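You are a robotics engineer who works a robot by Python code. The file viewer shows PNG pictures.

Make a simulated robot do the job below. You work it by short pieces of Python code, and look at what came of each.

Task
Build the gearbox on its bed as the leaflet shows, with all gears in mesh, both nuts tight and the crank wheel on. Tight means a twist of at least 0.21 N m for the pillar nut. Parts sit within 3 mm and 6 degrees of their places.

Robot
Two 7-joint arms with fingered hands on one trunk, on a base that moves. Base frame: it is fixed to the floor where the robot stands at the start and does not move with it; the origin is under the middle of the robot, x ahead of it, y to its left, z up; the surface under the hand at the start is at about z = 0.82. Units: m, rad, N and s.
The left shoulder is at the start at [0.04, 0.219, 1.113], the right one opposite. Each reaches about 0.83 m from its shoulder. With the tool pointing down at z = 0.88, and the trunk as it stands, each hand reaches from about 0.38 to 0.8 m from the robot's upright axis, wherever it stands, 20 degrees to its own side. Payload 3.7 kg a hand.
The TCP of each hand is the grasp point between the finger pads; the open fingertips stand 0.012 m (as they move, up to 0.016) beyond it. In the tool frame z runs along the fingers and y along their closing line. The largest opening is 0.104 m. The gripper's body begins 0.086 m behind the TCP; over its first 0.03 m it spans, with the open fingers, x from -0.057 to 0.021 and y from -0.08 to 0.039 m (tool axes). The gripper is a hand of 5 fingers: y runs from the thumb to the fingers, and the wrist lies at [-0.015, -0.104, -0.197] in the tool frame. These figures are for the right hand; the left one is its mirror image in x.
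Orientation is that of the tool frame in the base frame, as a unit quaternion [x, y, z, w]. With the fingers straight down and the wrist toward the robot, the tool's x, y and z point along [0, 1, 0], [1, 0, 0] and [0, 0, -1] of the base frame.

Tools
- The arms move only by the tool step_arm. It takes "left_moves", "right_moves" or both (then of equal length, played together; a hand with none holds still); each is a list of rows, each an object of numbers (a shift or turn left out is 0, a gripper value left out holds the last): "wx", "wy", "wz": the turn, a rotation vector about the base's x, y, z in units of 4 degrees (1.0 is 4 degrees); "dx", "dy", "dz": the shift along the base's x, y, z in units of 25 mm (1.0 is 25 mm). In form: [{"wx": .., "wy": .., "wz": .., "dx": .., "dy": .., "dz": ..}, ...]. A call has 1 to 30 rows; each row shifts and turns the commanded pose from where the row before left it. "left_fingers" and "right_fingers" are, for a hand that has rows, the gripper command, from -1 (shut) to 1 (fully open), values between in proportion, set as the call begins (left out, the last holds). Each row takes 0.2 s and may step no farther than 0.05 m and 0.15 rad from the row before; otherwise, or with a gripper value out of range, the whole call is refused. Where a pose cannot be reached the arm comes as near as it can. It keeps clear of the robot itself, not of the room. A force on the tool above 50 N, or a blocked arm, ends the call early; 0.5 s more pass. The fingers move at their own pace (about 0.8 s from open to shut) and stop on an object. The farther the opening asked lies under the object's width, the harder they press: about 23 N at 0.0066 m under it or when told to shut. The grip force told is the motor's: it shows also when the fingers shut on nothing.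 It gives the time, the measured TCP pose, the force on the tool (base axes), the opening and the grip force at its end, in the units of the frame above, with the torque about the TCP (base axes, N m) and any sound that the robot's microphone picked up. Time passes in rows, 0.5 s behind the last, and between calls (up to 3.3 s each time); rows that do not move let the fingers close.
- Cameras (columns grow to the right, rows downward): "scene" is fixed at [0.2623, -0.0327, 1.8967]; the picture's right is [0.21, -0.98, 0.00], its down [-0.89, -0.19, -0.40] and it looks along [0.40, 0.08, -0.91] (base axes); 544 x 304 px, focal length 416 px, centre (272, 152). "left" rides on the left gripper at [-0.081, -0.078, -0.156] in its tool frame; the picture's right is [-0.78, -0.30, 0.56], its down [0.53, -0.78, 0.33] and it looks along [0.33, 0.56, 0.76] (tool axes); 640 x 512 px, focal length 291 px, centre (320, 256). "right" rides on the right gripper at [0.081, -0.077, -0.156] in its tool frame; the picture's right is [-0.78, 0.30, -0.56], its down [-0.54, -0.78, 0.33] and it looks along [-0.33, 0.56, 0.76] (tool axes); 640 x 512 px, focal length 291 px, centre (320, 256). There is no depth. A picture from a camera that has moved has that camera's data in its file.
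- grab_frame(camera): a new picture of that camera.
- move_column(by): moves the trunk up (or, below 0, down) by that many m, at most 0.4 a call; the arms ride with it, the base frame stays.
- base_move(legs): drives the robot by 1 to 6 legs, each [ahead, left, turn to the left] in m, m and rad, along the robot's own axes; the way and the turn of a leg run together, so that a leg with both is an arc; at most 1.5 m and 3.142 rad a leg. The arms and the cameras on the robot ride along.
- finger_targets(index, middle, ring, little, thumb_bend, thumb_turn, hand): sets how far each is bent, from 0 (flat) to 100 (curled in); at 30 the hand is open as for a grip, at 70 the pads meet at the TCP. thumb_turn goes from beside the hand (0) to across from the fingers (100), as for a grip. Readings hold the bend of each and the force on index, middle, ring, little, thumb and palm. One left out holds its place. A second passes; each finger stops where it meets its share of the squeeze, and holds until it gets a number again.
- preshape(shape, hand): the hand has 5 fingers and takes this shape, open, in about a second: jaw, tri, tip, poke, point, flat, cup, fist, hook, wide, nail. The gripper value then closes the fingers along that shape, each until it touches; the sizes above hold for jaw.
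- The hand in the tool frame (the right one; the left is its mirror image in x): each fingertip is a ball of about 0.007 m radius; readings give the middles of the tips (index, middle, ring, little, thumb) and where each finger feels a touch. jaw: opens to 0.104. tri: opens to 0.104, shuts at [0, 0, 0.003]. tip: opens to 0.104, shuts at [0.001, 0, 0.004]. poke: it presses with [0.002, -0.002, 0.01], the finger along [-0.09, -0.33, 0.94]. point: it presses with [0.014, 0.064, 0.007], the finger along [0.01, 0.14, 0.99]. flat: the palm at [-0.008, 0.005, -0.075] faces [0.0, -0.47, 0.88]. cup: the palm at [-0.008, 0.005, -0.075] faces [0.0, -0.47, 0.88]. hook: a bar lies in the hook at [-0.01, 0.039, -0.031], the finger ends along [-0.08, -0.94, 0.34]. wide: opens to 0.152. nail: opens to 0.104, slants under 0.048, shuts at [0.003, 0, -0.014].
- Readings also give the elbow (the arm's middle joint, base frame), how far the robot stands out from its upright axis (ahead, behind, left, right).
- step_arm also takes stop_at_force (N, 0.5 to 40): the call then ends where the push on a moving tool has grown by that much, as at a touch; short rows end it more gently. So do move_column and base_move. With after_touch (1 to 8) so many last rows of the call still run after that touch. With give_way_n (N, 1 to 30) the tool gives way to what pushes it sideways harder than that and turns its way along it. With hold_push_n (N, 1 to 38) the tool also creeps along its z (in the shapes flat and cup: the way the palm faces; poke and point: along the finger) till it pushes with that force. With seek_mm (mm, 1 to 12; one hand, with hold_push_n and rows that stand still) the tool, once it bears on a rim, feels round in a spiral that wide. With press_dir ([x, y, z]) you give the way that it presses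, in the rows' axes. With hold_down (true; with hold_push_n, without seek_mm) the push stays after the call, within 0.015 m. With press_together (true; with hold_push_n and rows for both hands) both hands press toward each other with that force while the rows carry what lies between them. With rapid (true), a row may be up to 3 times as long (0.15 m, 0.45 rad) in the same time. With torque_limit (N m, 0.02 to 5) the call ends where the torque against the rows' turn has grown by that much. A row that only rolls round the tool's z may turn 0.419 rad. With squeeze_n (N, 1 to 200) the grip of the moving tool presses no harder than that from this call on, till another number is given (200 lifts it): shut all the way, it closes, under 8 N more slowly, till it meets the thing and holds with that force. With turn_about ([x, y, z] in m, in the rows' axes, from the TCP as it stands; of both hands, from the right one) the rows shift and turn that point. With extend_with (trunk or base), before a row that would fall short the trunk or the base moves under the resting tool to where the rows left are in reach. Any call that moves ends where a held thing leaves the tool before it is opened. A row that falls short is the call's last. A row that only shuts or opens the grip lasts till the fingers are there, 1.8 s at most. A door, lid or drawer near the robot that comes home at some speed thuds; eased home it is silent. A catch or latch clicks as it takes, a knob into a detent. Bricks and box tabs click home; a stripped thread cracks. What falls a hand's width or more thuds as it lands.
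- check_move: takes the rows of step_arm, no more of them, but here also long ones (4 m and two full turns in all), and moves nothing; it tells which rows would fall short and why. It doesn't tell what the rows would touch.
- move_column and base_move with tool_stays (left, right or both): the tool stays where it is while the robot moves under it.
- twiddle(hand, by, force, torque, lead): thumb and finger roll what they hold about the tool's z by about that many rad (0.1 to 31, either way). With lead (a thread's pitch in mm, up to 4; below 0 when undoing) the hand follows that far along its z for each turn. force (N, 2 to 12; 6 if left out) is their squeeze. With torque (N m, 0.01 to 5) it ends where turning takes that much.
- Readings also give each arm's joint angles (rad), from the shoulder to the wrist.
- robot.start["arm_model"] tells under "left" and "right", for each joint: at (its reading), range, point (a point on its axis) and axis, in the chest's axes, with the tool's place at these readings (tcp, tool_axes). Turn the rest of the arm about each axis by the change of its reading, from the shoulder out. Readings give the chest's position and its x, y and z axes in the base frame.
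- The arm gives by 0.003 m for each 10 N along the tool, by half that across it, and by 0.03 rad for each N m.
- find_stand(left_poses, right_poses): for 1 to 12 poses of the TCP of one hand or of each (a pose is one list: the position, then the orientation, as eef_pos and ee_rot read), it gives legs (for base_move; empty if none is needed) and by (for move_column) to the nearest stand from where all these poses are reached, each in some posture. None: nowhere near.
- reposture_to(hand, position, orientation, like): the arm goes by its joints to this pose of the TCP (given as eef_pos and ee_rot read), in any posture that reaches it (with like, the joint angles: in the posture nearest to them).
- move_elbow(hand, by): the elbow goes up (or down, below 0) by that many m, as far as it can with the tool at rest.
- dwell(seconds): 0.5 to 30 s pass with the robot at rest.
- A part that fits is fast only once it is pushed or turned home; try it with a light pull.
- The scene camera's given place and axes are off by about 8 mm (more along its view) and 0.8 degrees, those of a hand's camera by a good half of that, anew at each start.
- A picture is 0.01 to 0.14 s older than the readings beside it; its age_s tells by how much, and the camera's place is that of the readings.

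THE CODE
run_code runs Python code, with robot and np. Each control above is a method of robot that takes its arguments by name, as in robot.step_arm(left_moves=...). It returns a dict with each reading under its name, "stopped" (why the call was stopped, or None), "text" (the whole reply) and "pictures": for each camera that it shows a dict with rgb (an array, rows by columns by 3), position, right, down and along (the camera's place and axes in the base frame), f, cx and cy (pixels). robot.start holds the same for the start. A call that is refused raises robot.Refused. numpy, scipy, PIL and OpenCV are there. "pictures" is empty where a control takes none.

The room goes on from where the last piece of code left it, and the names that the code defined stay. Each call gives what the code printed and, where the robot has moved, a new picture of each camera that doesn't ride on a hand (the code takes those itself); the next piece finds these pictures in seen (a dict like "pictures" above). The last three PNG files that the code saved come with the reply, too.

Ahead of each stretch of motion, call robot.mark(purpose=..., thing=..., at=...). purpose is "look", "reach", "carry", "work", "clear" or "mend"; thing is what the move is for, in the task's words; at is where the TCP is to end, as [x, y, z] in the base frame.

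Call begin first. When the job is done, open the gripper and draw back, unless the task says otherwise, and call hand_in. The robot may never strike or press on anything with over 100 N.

Request:
begin()

```text
The code runs in /workdir/runs/start0.
clock: 0.0
left_eef_pos: [0.4403, 0.3435, 1.1139]
left_ee_rot: [0.707, 0.708, -0.001, 0.0]
left_contact_force: [0.8, -0.2, -0.1]
left_ft_torque: [-0.01, 0.0, 0.0]
left_finger_gap: 0.1039
left_grasp_force: 0.1
left_shape: jaw
left_bend: [30.0, 30.0, 30.0, 30.0, 30.0, 97.0]
left_finger forces: [0.1, 0.1, 0.1, 0.0, 0.0, 0.0]
left_fingertips: [[-0.0058, 0.0585, 0.003], [0.0103, 0.0587, 0.004], [0.0287, 0.0598, 0.0001], [0.0429, 0.0575, -0.0196], [-0.0002, -0.0595, 0.0021]]
left_joint angles: [1.377, 1.117, -0.578, 1.929, 1.319, -1.871, 0.6]
left_elbow: [0.1885, 0.5002, 1.0999]
right_eef_pos: [0.5546, -0.0831, 1.1258]
right_ee_rot: [0.707, 0.707, 0.0, -0.001]
right_contact_force: [0.1, -0.3, 0.8]
right_ft_torque: [0.0, 0.0, -0.01]
right_finger_gap: 0.1037
right_grasp_force: 0.0
right_shape: jaw
right_bend: [30.0, 30.0, 30.0, 30.0, 30.0, 97.0]
right_finger forces: [0.0, 0.0, 0.1, 0.1, 0.1, 0.1]
right_fingertips: [[0.0063, 0.0579, 0.0024], [-0.0108, 0.0593, 0.0034], [-0.0275, 0.0593, 0.0004], [-0.0432, 0.0565, -0.0186], [0.0001, -0.0593, 0.0022]]
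right_joint angles: [1.688, 0.361, -1.018, 1.492, -2.108, 1.838, -2.225]
right_elbow: [0.3397, -0.317, 1.1592]
trunk travel left (down, up): [-0.35, 0.121]
robot x, y, heading: [0.0051, 0.0024, -0.001]
stands out: [0.631, 0.373, 0.578, 0.391]
chest position: [0.0026, 0.0007, 1.1118]
chest axes: [[1.0, 0.0, -0.0021], [0.0, 1.0, -0.0013], [0.0021, 0.0013, 1.0]]
at 0 s; pictures: scene
```

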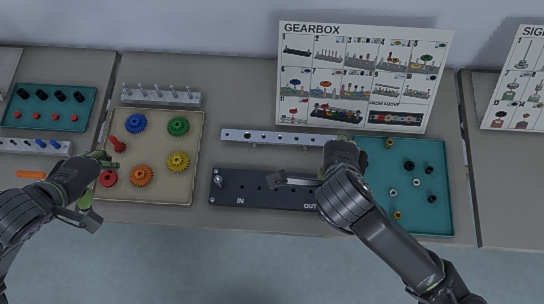

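```python
from PIL import Image
import os, json
print(os.getcwd())
print(robot.start.keys())
def save(p,name,scale=1,box=None):
    im=Image.fromarray(np.asarray(p['rgb']).astype(np.uint8))
    if box: im=im.crop(box)
    if scale!=1: im=im.resize((int(im.width*scale),int(im.height*scale)),Image.LANCZOS)
    im.save(name)
S0=robot.start['pictures']['scene']
print({k:v for k,v in S0.items() if k!='rgb'})
L0=robot.grab_frame(camera='left'); R0=robot.grab_frame(camera='right')
print(L0['text'])
L0=L0['pictures']['left'];R0=R0['pictures']['right']
save(S0,'s.png',3);save(L0,'l.png',2);save(R0,'r.png',2)
print({k:v for k,v in L0.items() if k!='rgb'});print({k:v for k,v in R0.items() if k!='rgb'})
print(robot.start['arm_model'])
```

```text
/workdir/runs/start0
dict_keys(['stopped', 'text', 'clock', 'left_eef_pos', 'left_ee_rot', 'left_contact_force', 'left_ft_torque', 'left_finger_gap', 'left_grasp_force', 'left_shape', 'left_bend', 'left_finger forces', 'left_fingertips', 'left_joint angles', 'left_elbow', 'right_eef_pos', 'right_ee_rot', 'right_contact_force', 'right_ft_torque', 'right_finger_gap', 'right_grasp_force', 'right_shape', 'right_bend', 'right_finger forces', 'right_fingertips', 'right_joint angles', 'right_elbow', 'trunk travel left (down, up)', 'robot x, y, heading', 'stands out', 'chest position', 'chest axes', 'pictures', 'arm_model'])
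{'position': array([ 0.2623, -0.0327,  1.8967]), 'right': array([ 0.2059, -0.9786,  0.    ]), 'down': array([-0.8949, -0.1883, -0.4045]), 'along': array([ 0.3959,  0.0833, -0.9145]), 'f': 415.6, 'cx': 272.0, 'cy': 152.0, 'age_s': 0.101}
taken
{'position': array([0.3649, 0.2629, 1.2685]), 'right': array([-0.2968, -0.7765, -0.5559]), 'down': array([-0.7766,  0.5351, -0.3326]), 'along': array([ 0.5557,  0.333 , -0.7618]), 'f': 291.1, 'cx': 320.0, 'cy': 256.0, 'age_s': 0.086}
{'position': array([ 4.7780e-01, -1.2000e-03,  1.2821e+00]), 'right': array([ 0.2983, -0.776 ,  0.5557]), 'down': array([-0.7762, -0.5361, -0.3319]), 'along': array([ 0.5554, -0.3324, -0.7622]), 'f': 291.1, 'cx': 320.0, 'cy': 256.0, 'age_s': 0.09}
{'left': {'at': [1.37724, 1.11666, -0.57718, 1.92876, 1.31877, -1.87152, 0.59952], 'range': [[-1.15192, 2.96706], [-0.40143, 2.56563], [-2.56563, 2.56563], [0.03491, 2.51327], [-2.86234, 2.86234], [-2.00713, 2.00713], [-3.00197, 3.00197]], 'point': [[0.0377, 0.1492, 0.0009], [0.0377, 0.2177, 0.0009], [0.0787, 0.3032, -0.0069], [0.1871, 0.498, -0.0106], [0.2418, 0.4626, 0.0597], [0.3313, 0.355, 0.2014], [0.3645, 0.3551, 0.1575]], 'axis': [[0.0, -1.0, -0.0013], [0.1903, -0.0013, 0.9817], [-0.4306, -0.8988, 0.0823], [0.6355, -0.3667, -0.6795], [-0.4494, 0.5399, -0.7117], [-0.4496, -0.8251, -0.3421], [-0.6042, -0.0012, 0.7969]], 'slides': [False, False, False, False, False, False, False], 'tcp': [0.4363, 0.3403, 0.0044], 'tool_axes': [[-0.0001, 1.0, 0.0014], [1.0, 0.0001, 0.0029], [0.0029, 0.0014, -1.0]]}, 'right': {'at': [1.68704, 0.36181, -1.017, 1.49295, -2.10853, 1.83766, -2.22442], 'range': [[-1.15192, 2.96706], [-0.40143, 2.56563], [-2.56563, 2.56563], [0.03491, 2.51327], [-2.86234, 2.86234], [-2.00713, 2.00713], [-3.00197, 3.00197]], 'point': [[0.0377, -0.152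, 0.0005], [0.0377, -0.2206, 0.0004], [0.1261, -0.2543, 0.0109], [0.337, -0.317, 0.0465], [0.3841, -0.2536, 0.1008], [0.4455, -0.1014, 0.2134], [0.4787, -0.1013, 0.1696]], 'axis': [[0.0, -1.0, -0.0013], [0.1181, 0.0013, -0.993], [0.9287, -0.3541, 0.11], [-0.2853, -0.493, 0.8219], [0.3084, 0.7648, 0.5657], [-0.6333, 0.6088, -0.4778], [0.6034, 0.0017, -0.7975]], 'slides': [False, False, False, False, False, False, False], 'tcp': [0.5503, -0.086, 0.0164], 'tool_axes': [[-0.0003, 1.0, 0.0019], [1.0, 0.0003, 0.002], [0.0019, 0.0019, -1.0]]}}
at 0 s; pictures: s.png, l.png, r.png
```

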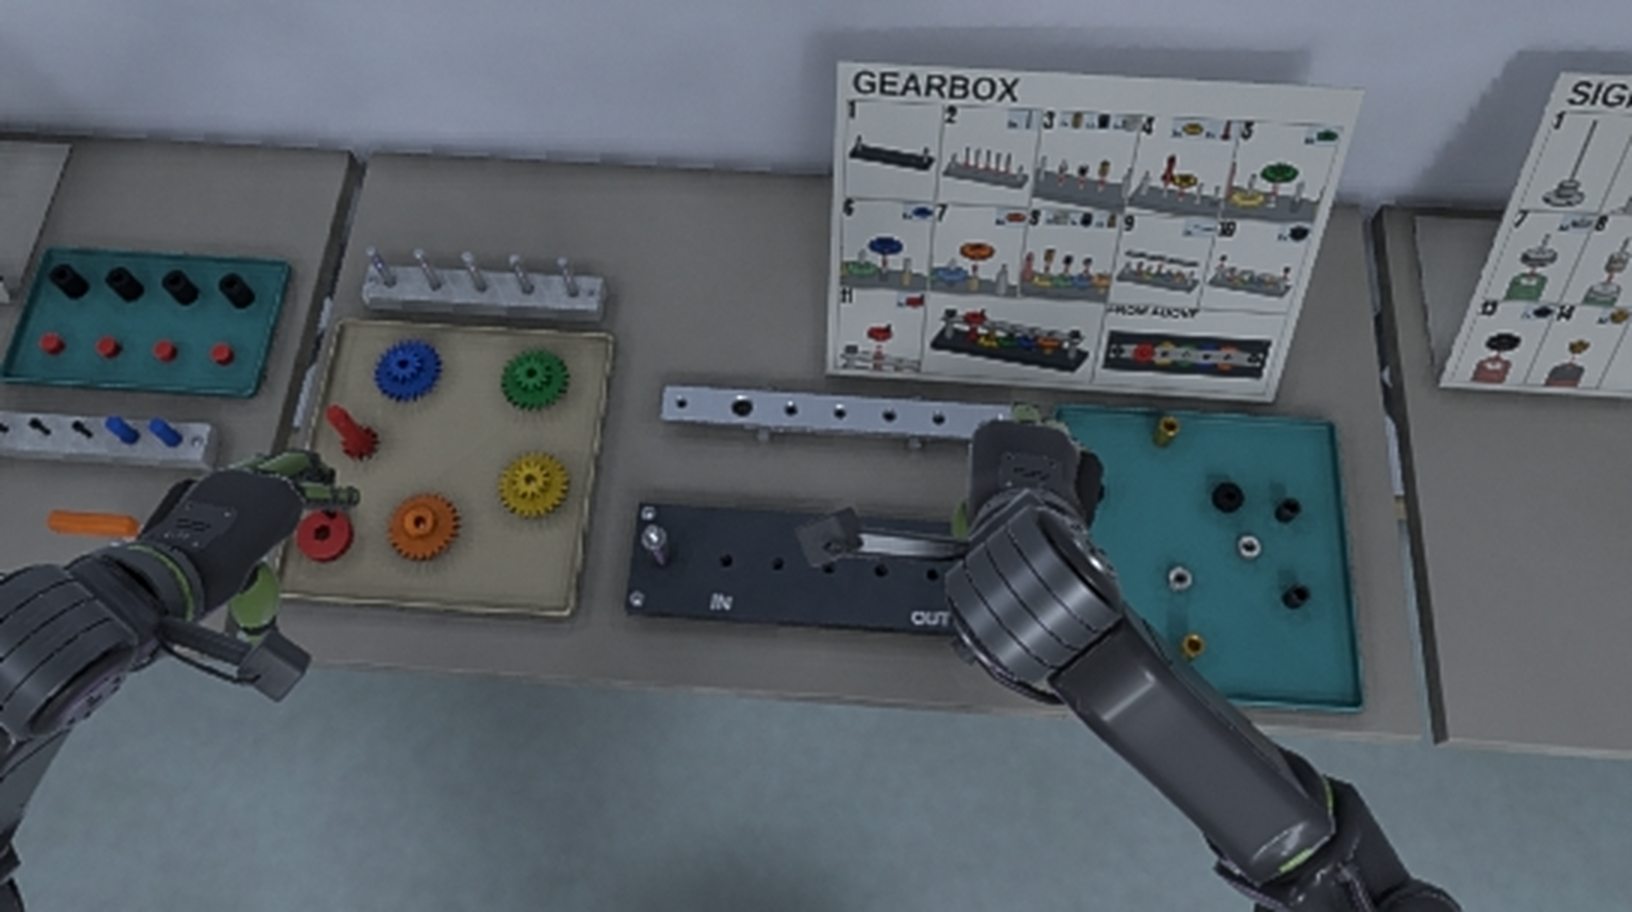

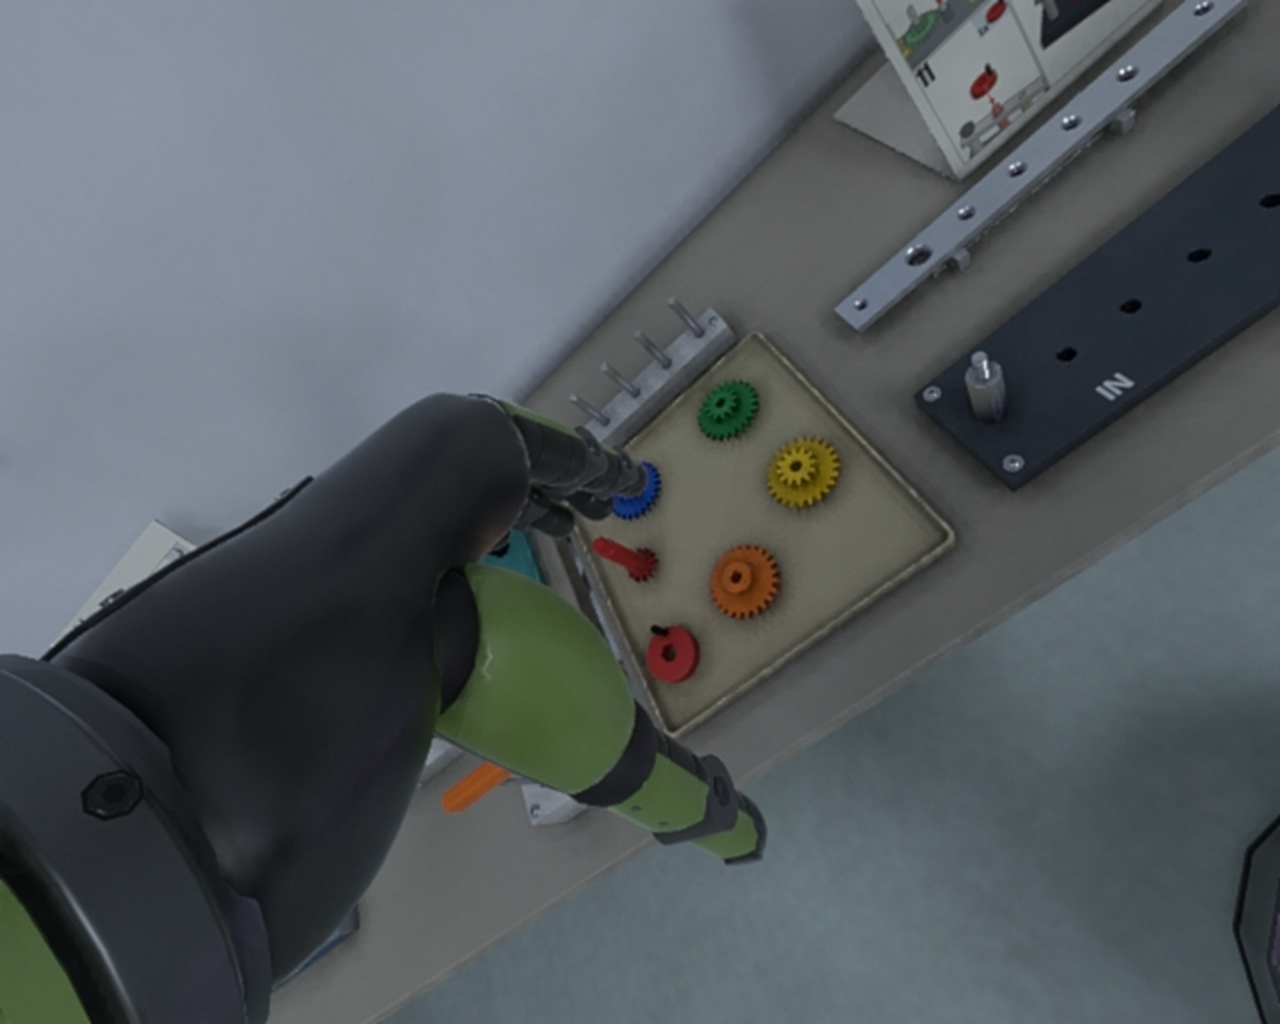

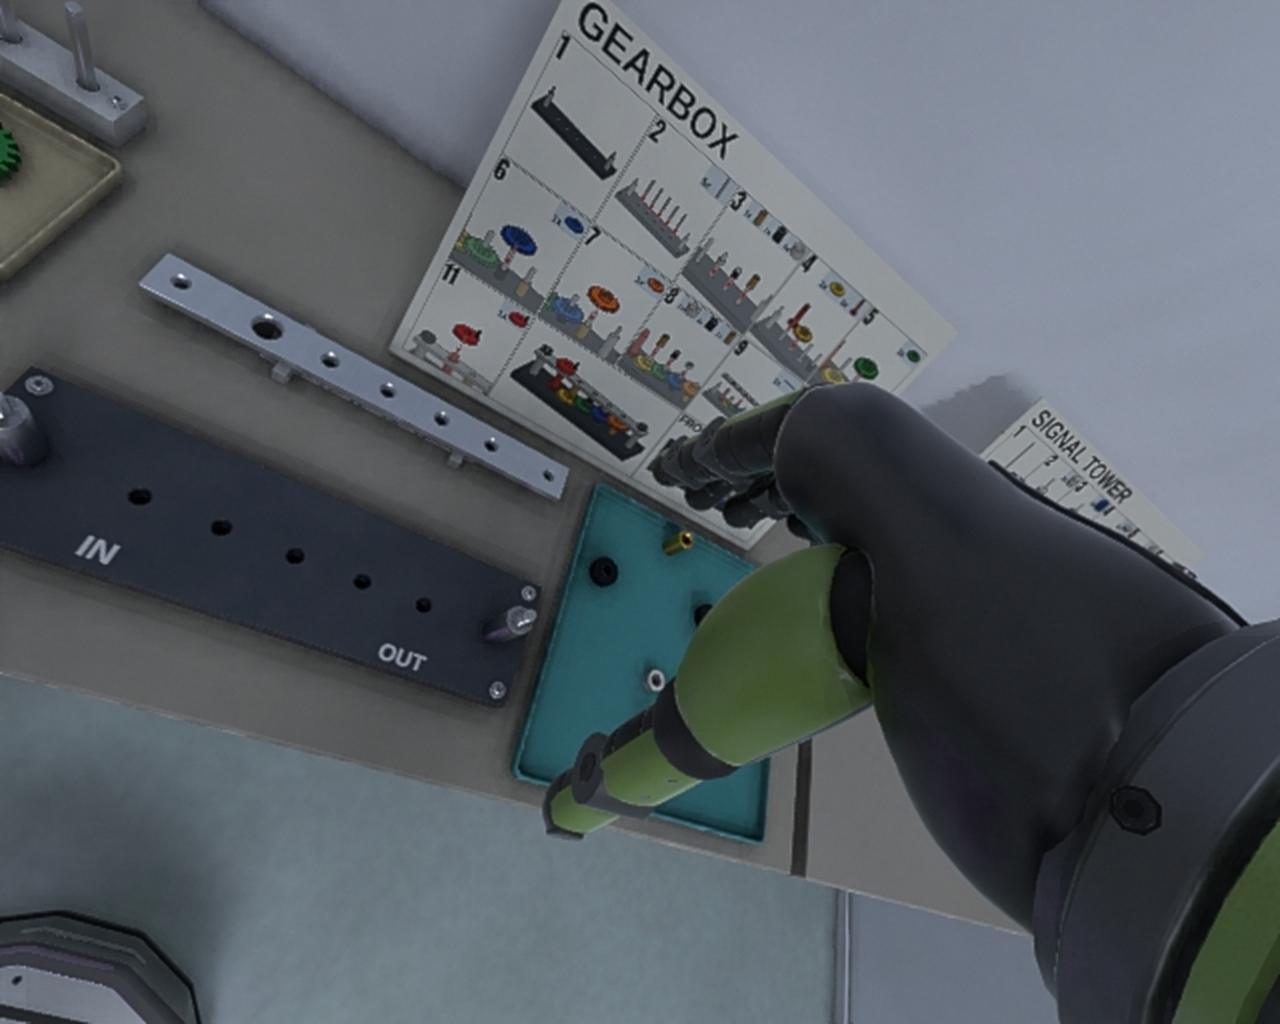

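```python
import cv2
def grab(cam,n=1):
    ps=[robot.grab_frame(camera=cam)['pictures'][cam] for _ in range(n)]
    p=dict(ps[0]); p['rgb']=np.mean([np.asarray(q['rgb']).astype(float) for q in ps],0)
    return p
def ray(p,u,v):
    d=np.array(p['along'])+np.array(p['right'])*(u-p['cx'])/p['f']+np.array(p['down'])*(v-p['cy'])/p['f']
    return d/np.linalg.norm(d)
def onz(p,u,v,z):
    d=ray(p,u,v);o=np.array(p['position']);return o+d*(z-o[2])/d[2]
def proj(p,X):
    d=np.asarray(X,float)-np.array(p['position']);w=d@np.array(p['along'])
    return np.stack([p['cx']+p['f']*(d@np.array(p['right']))/w,p['cy']+p['f']*(d@np.array(p['down']))/w],-1)
def tri(obs):
    A=np.zeros((3,3));b=np.zeros(3)
    for p,u,v in obs:
        d=ray(p,u,v);M=np.eye(3)-np.outer(d,d);A+=M;b+=M@np.array(p['position'])
    X=np.linalg.solve(A,b)
    return X,[np.round(proj(p,X)-[u,v],1) for p,u,v in obs]
SA=grab('scene',12);RA=grab('right',12);LA=grab('left',12)
def rect(p,quad,W,H,name):
    M=cv2.getPerspectiveTransform(np.float32(quad),np.float32([[0,0],[W,0],[W,H],[0,H]]))
    im=cv2.warpPerspective(np.float32(p['rgb']),M,(W,H),flags=cv2.INTER_LANCZOS4)
    im=np.clip((im-15)*1.5,0,255)
    Image.fromarray(im.astype(np.uint8)).save(name)
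rect(SA,np.array([[839,62],[1364,91],[1274,400],[826,373]])/3-0.33,1600,1100,'a.png')
rect(RA,np.array([[578,-35],[958,333],[750,548],[390,352]])/2-0.25,1600,1100,'b.png')
```

```text
at 0 s; pictures: a.png, b.png
```

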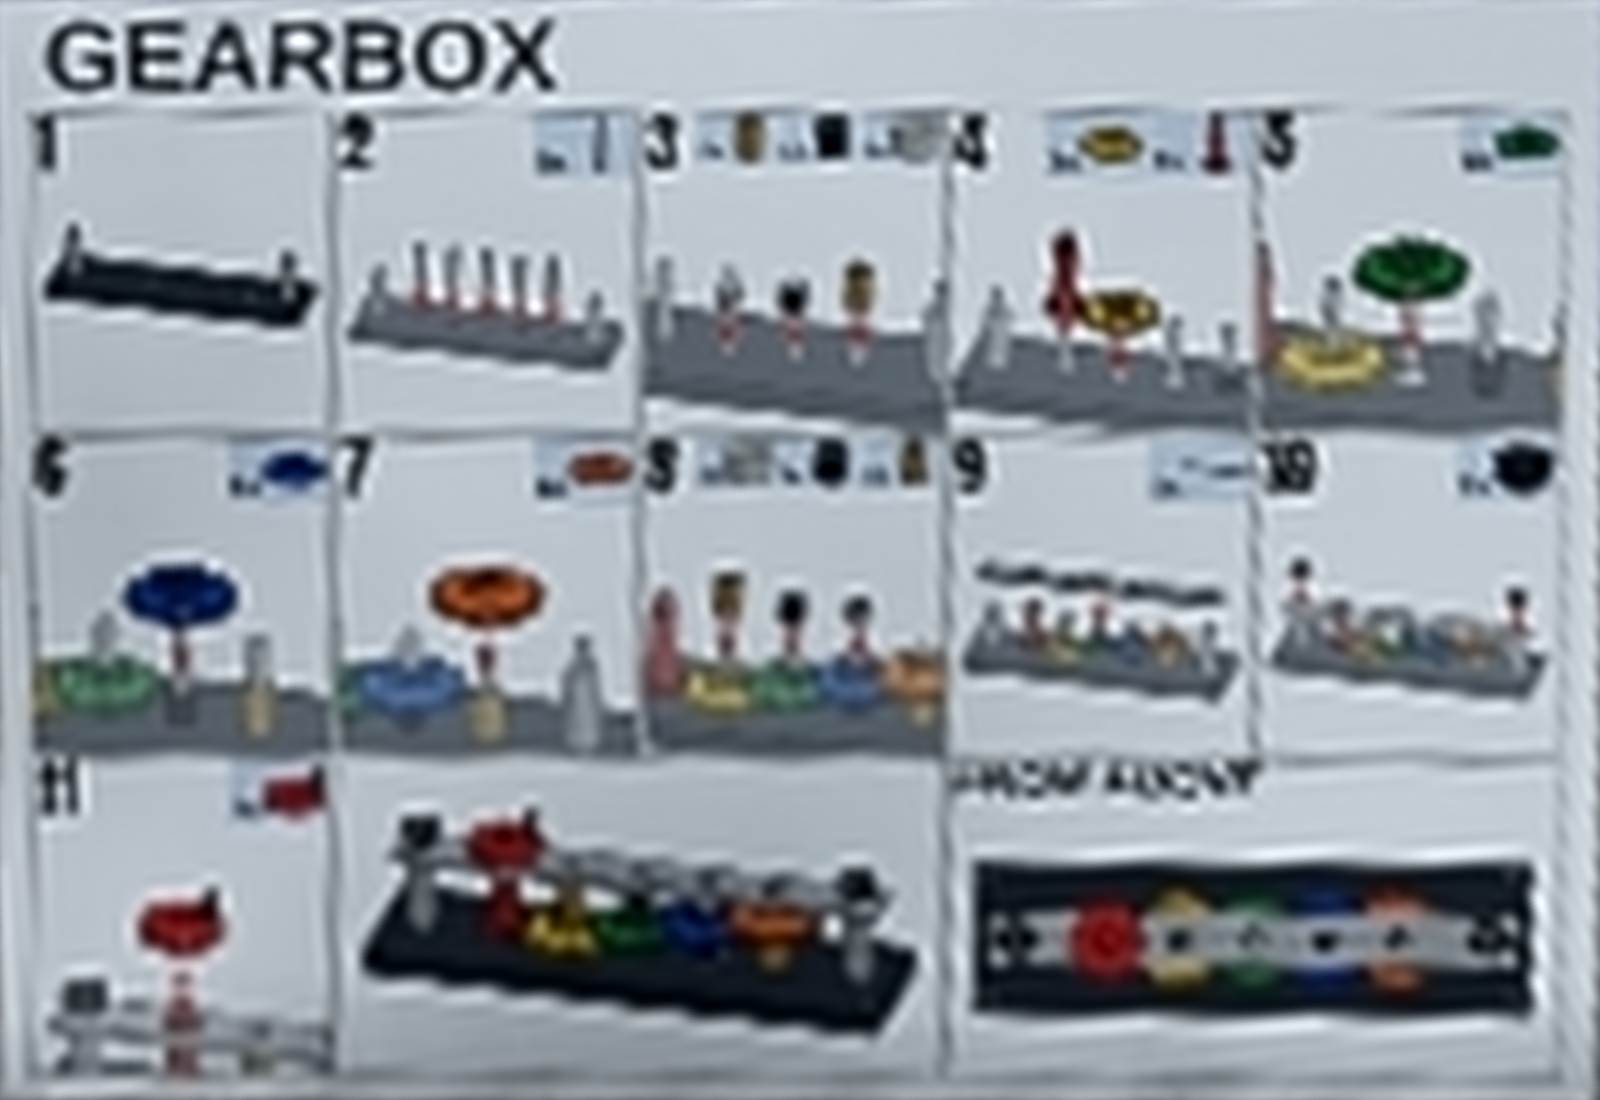

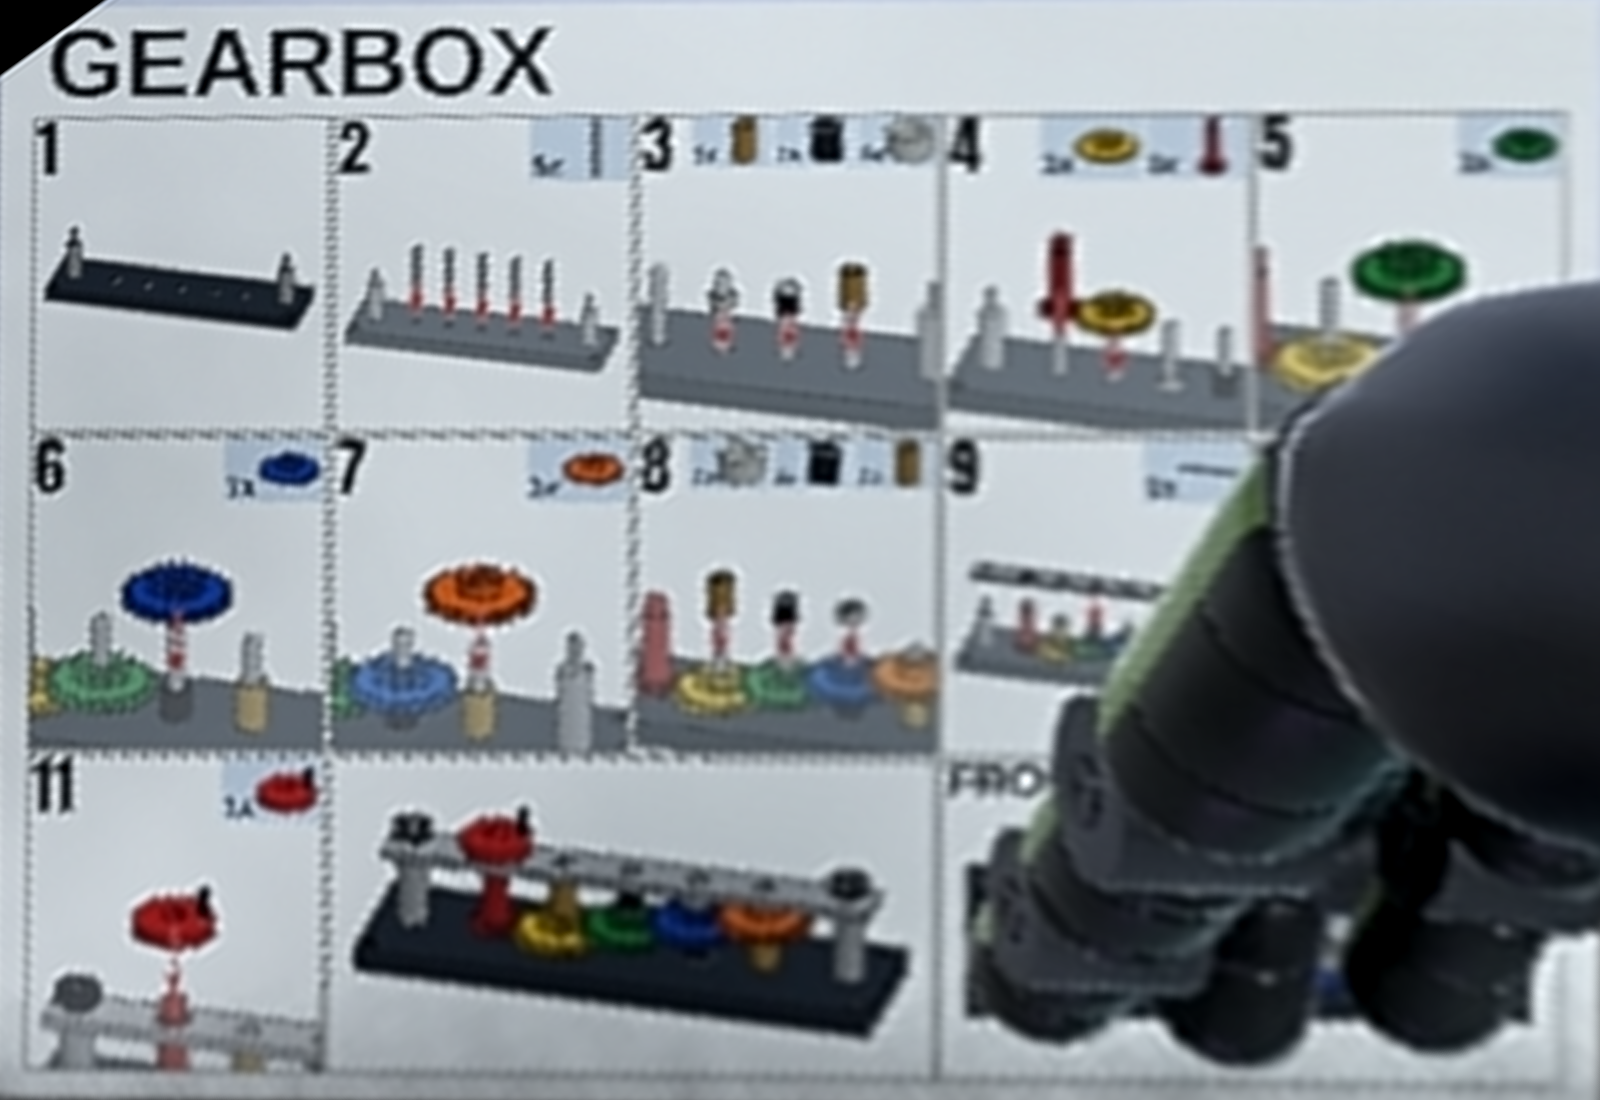

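```python
from PIL import ImageDraw
def zoom(p,box,s,name,grid=10,gain=1.4,pts=None,gamma=1.0):
    x0,y0,x1,y1=box
    M=np.float32([[s,0,-x0*s],[0,s,-y0*s]])
    im=cv2.warpAffine(np.float32(p['rgb']),M,(int((x1-x0)*s),int((y1-y0)*s)),flags=cv2.INTER_CUBIC)
    im=255*np.clip(im*gain/255,0,1)**gamma
    im=Image.fromarray(im.astype(np.uint8));d=ImageDraw.Draw(im)
    if grid:
        for x in range(int(np.ceil(x0/grid))*grid,int(x1),grid):
            d.line([((x-x0)*s,0),((x-x0)*s,8)],fill=(255,255,0));d.text(((x-x0)*s+2,8),str(x),fill=(255,255,0))
        for y in range(int(np.ceil(y0/grid))*grid,int(y1),grid):
            d.line([(0,(y-y0)*s),(8,(y-y0)*s)],fill=(255,255,0));d.text((10,(y-y0)*s-5),str(y),fill=(255,255,0))
    if pts is not None:
        for u,v in np.array(pts).reshape(-1,2):
            a,b=(u-x0)*s,(v-y0)*s
            d.ellipse([a-1.5,b-1.5,a+1.5,b+1.5],fill=(255,0,255))
    if name: im.save(name)
    return im
zoom(SA,(90,70,250,220),8,'a.png')
zoom(LA,(270,130,490,380),6,'b.png')
zoom(SA,(200,115,470,245),6,'c.png')
```

```text
at 0 s; pictures: a.png, b.png, c.png
```

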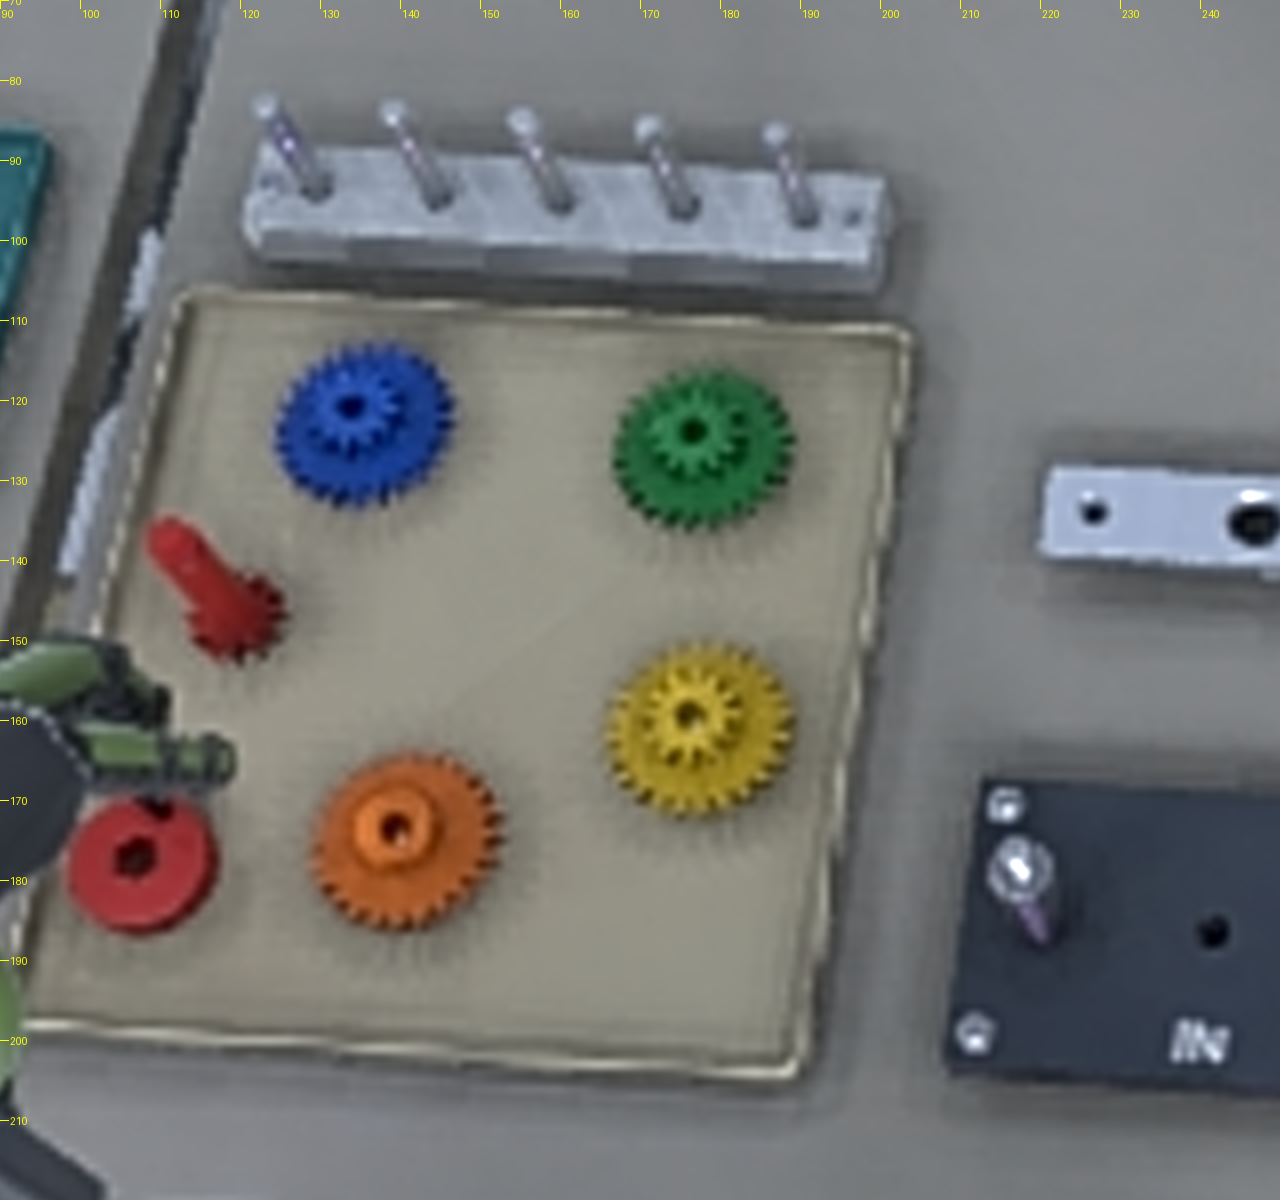

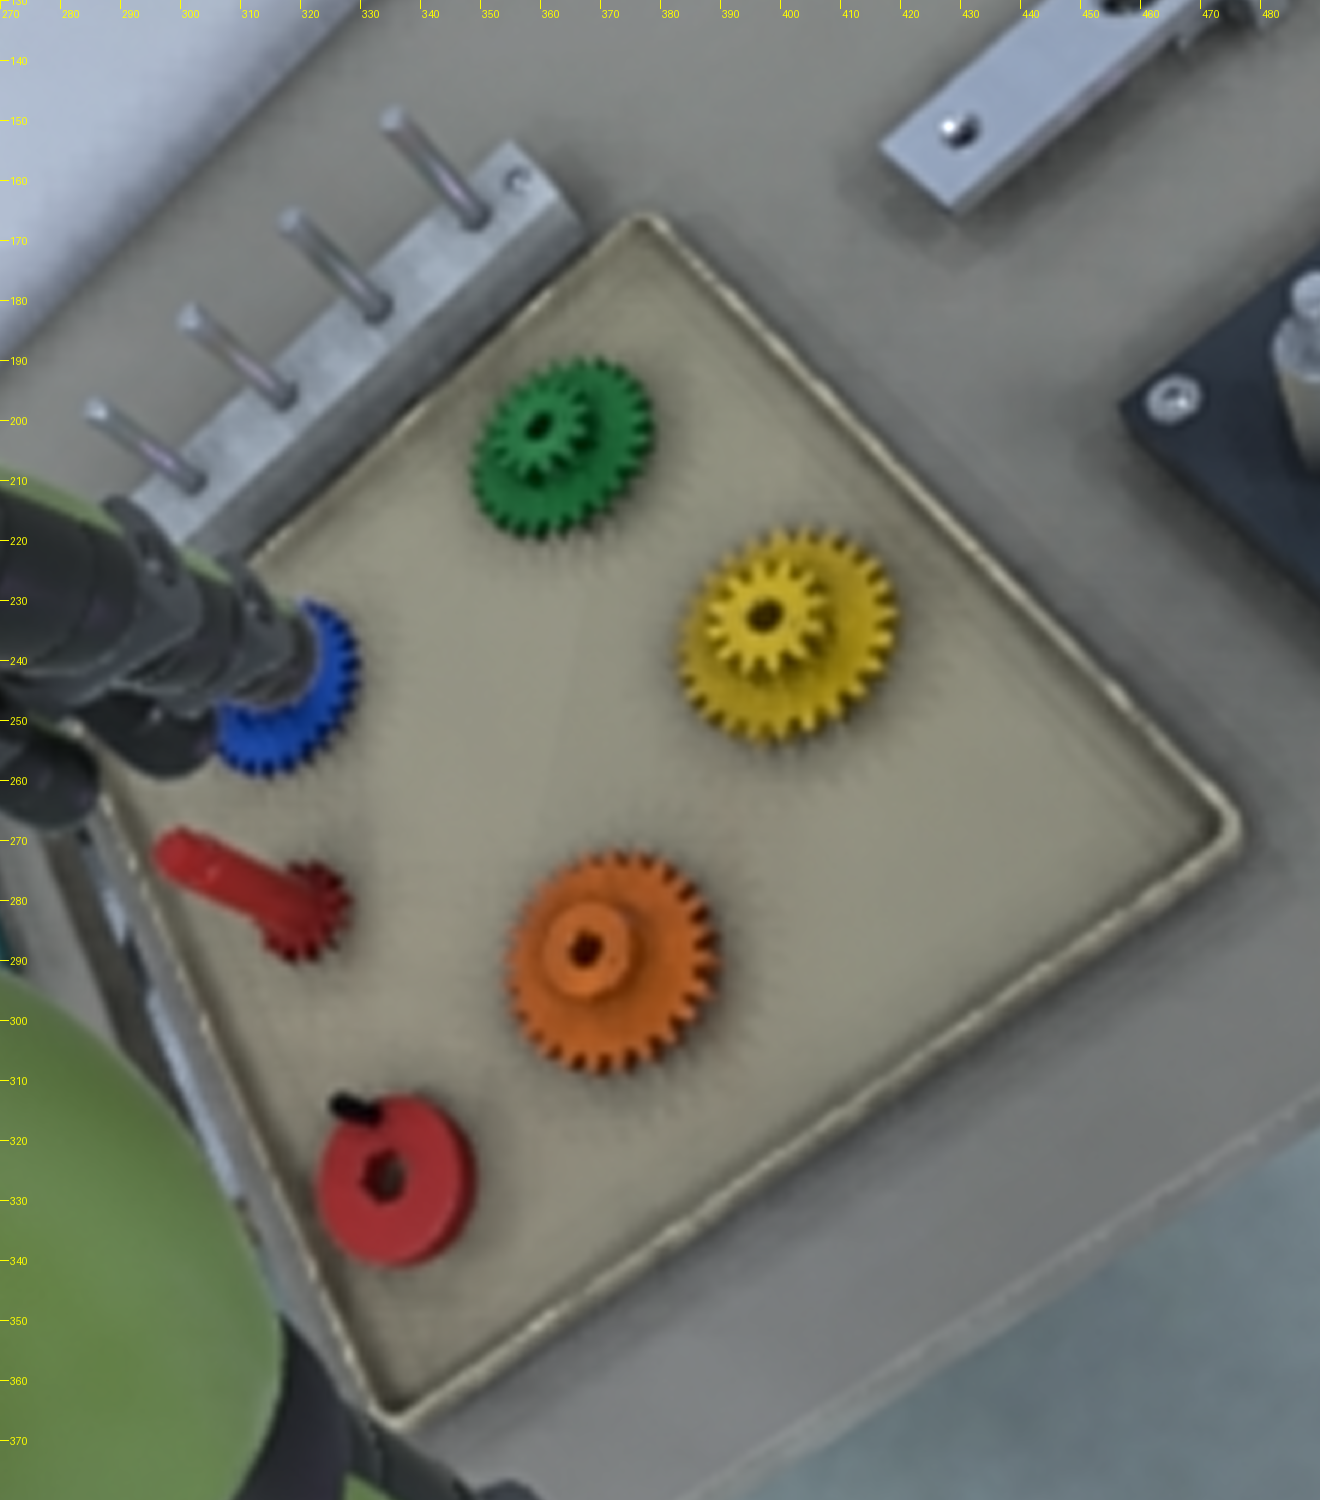

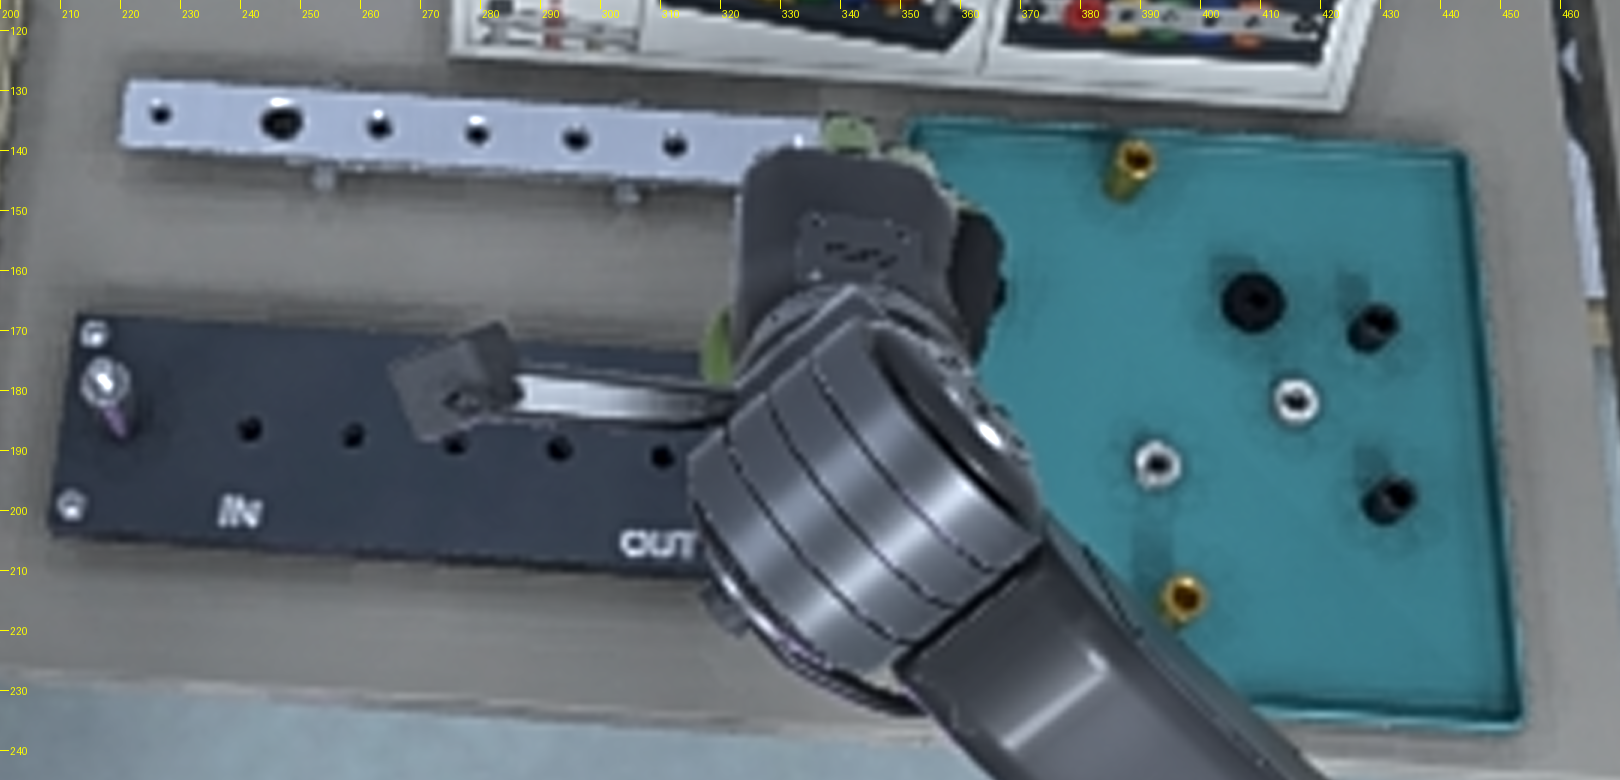

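```python
zoom(LA,(400,0,640,260),5,'a.png')
zoom(RA,(0,100,400,400),4,'b.png')
zoom(RA,(0,0,120,150),7,'c.png')
```

```text
at 0 s; pictures: a.png, b.png, c.png
```

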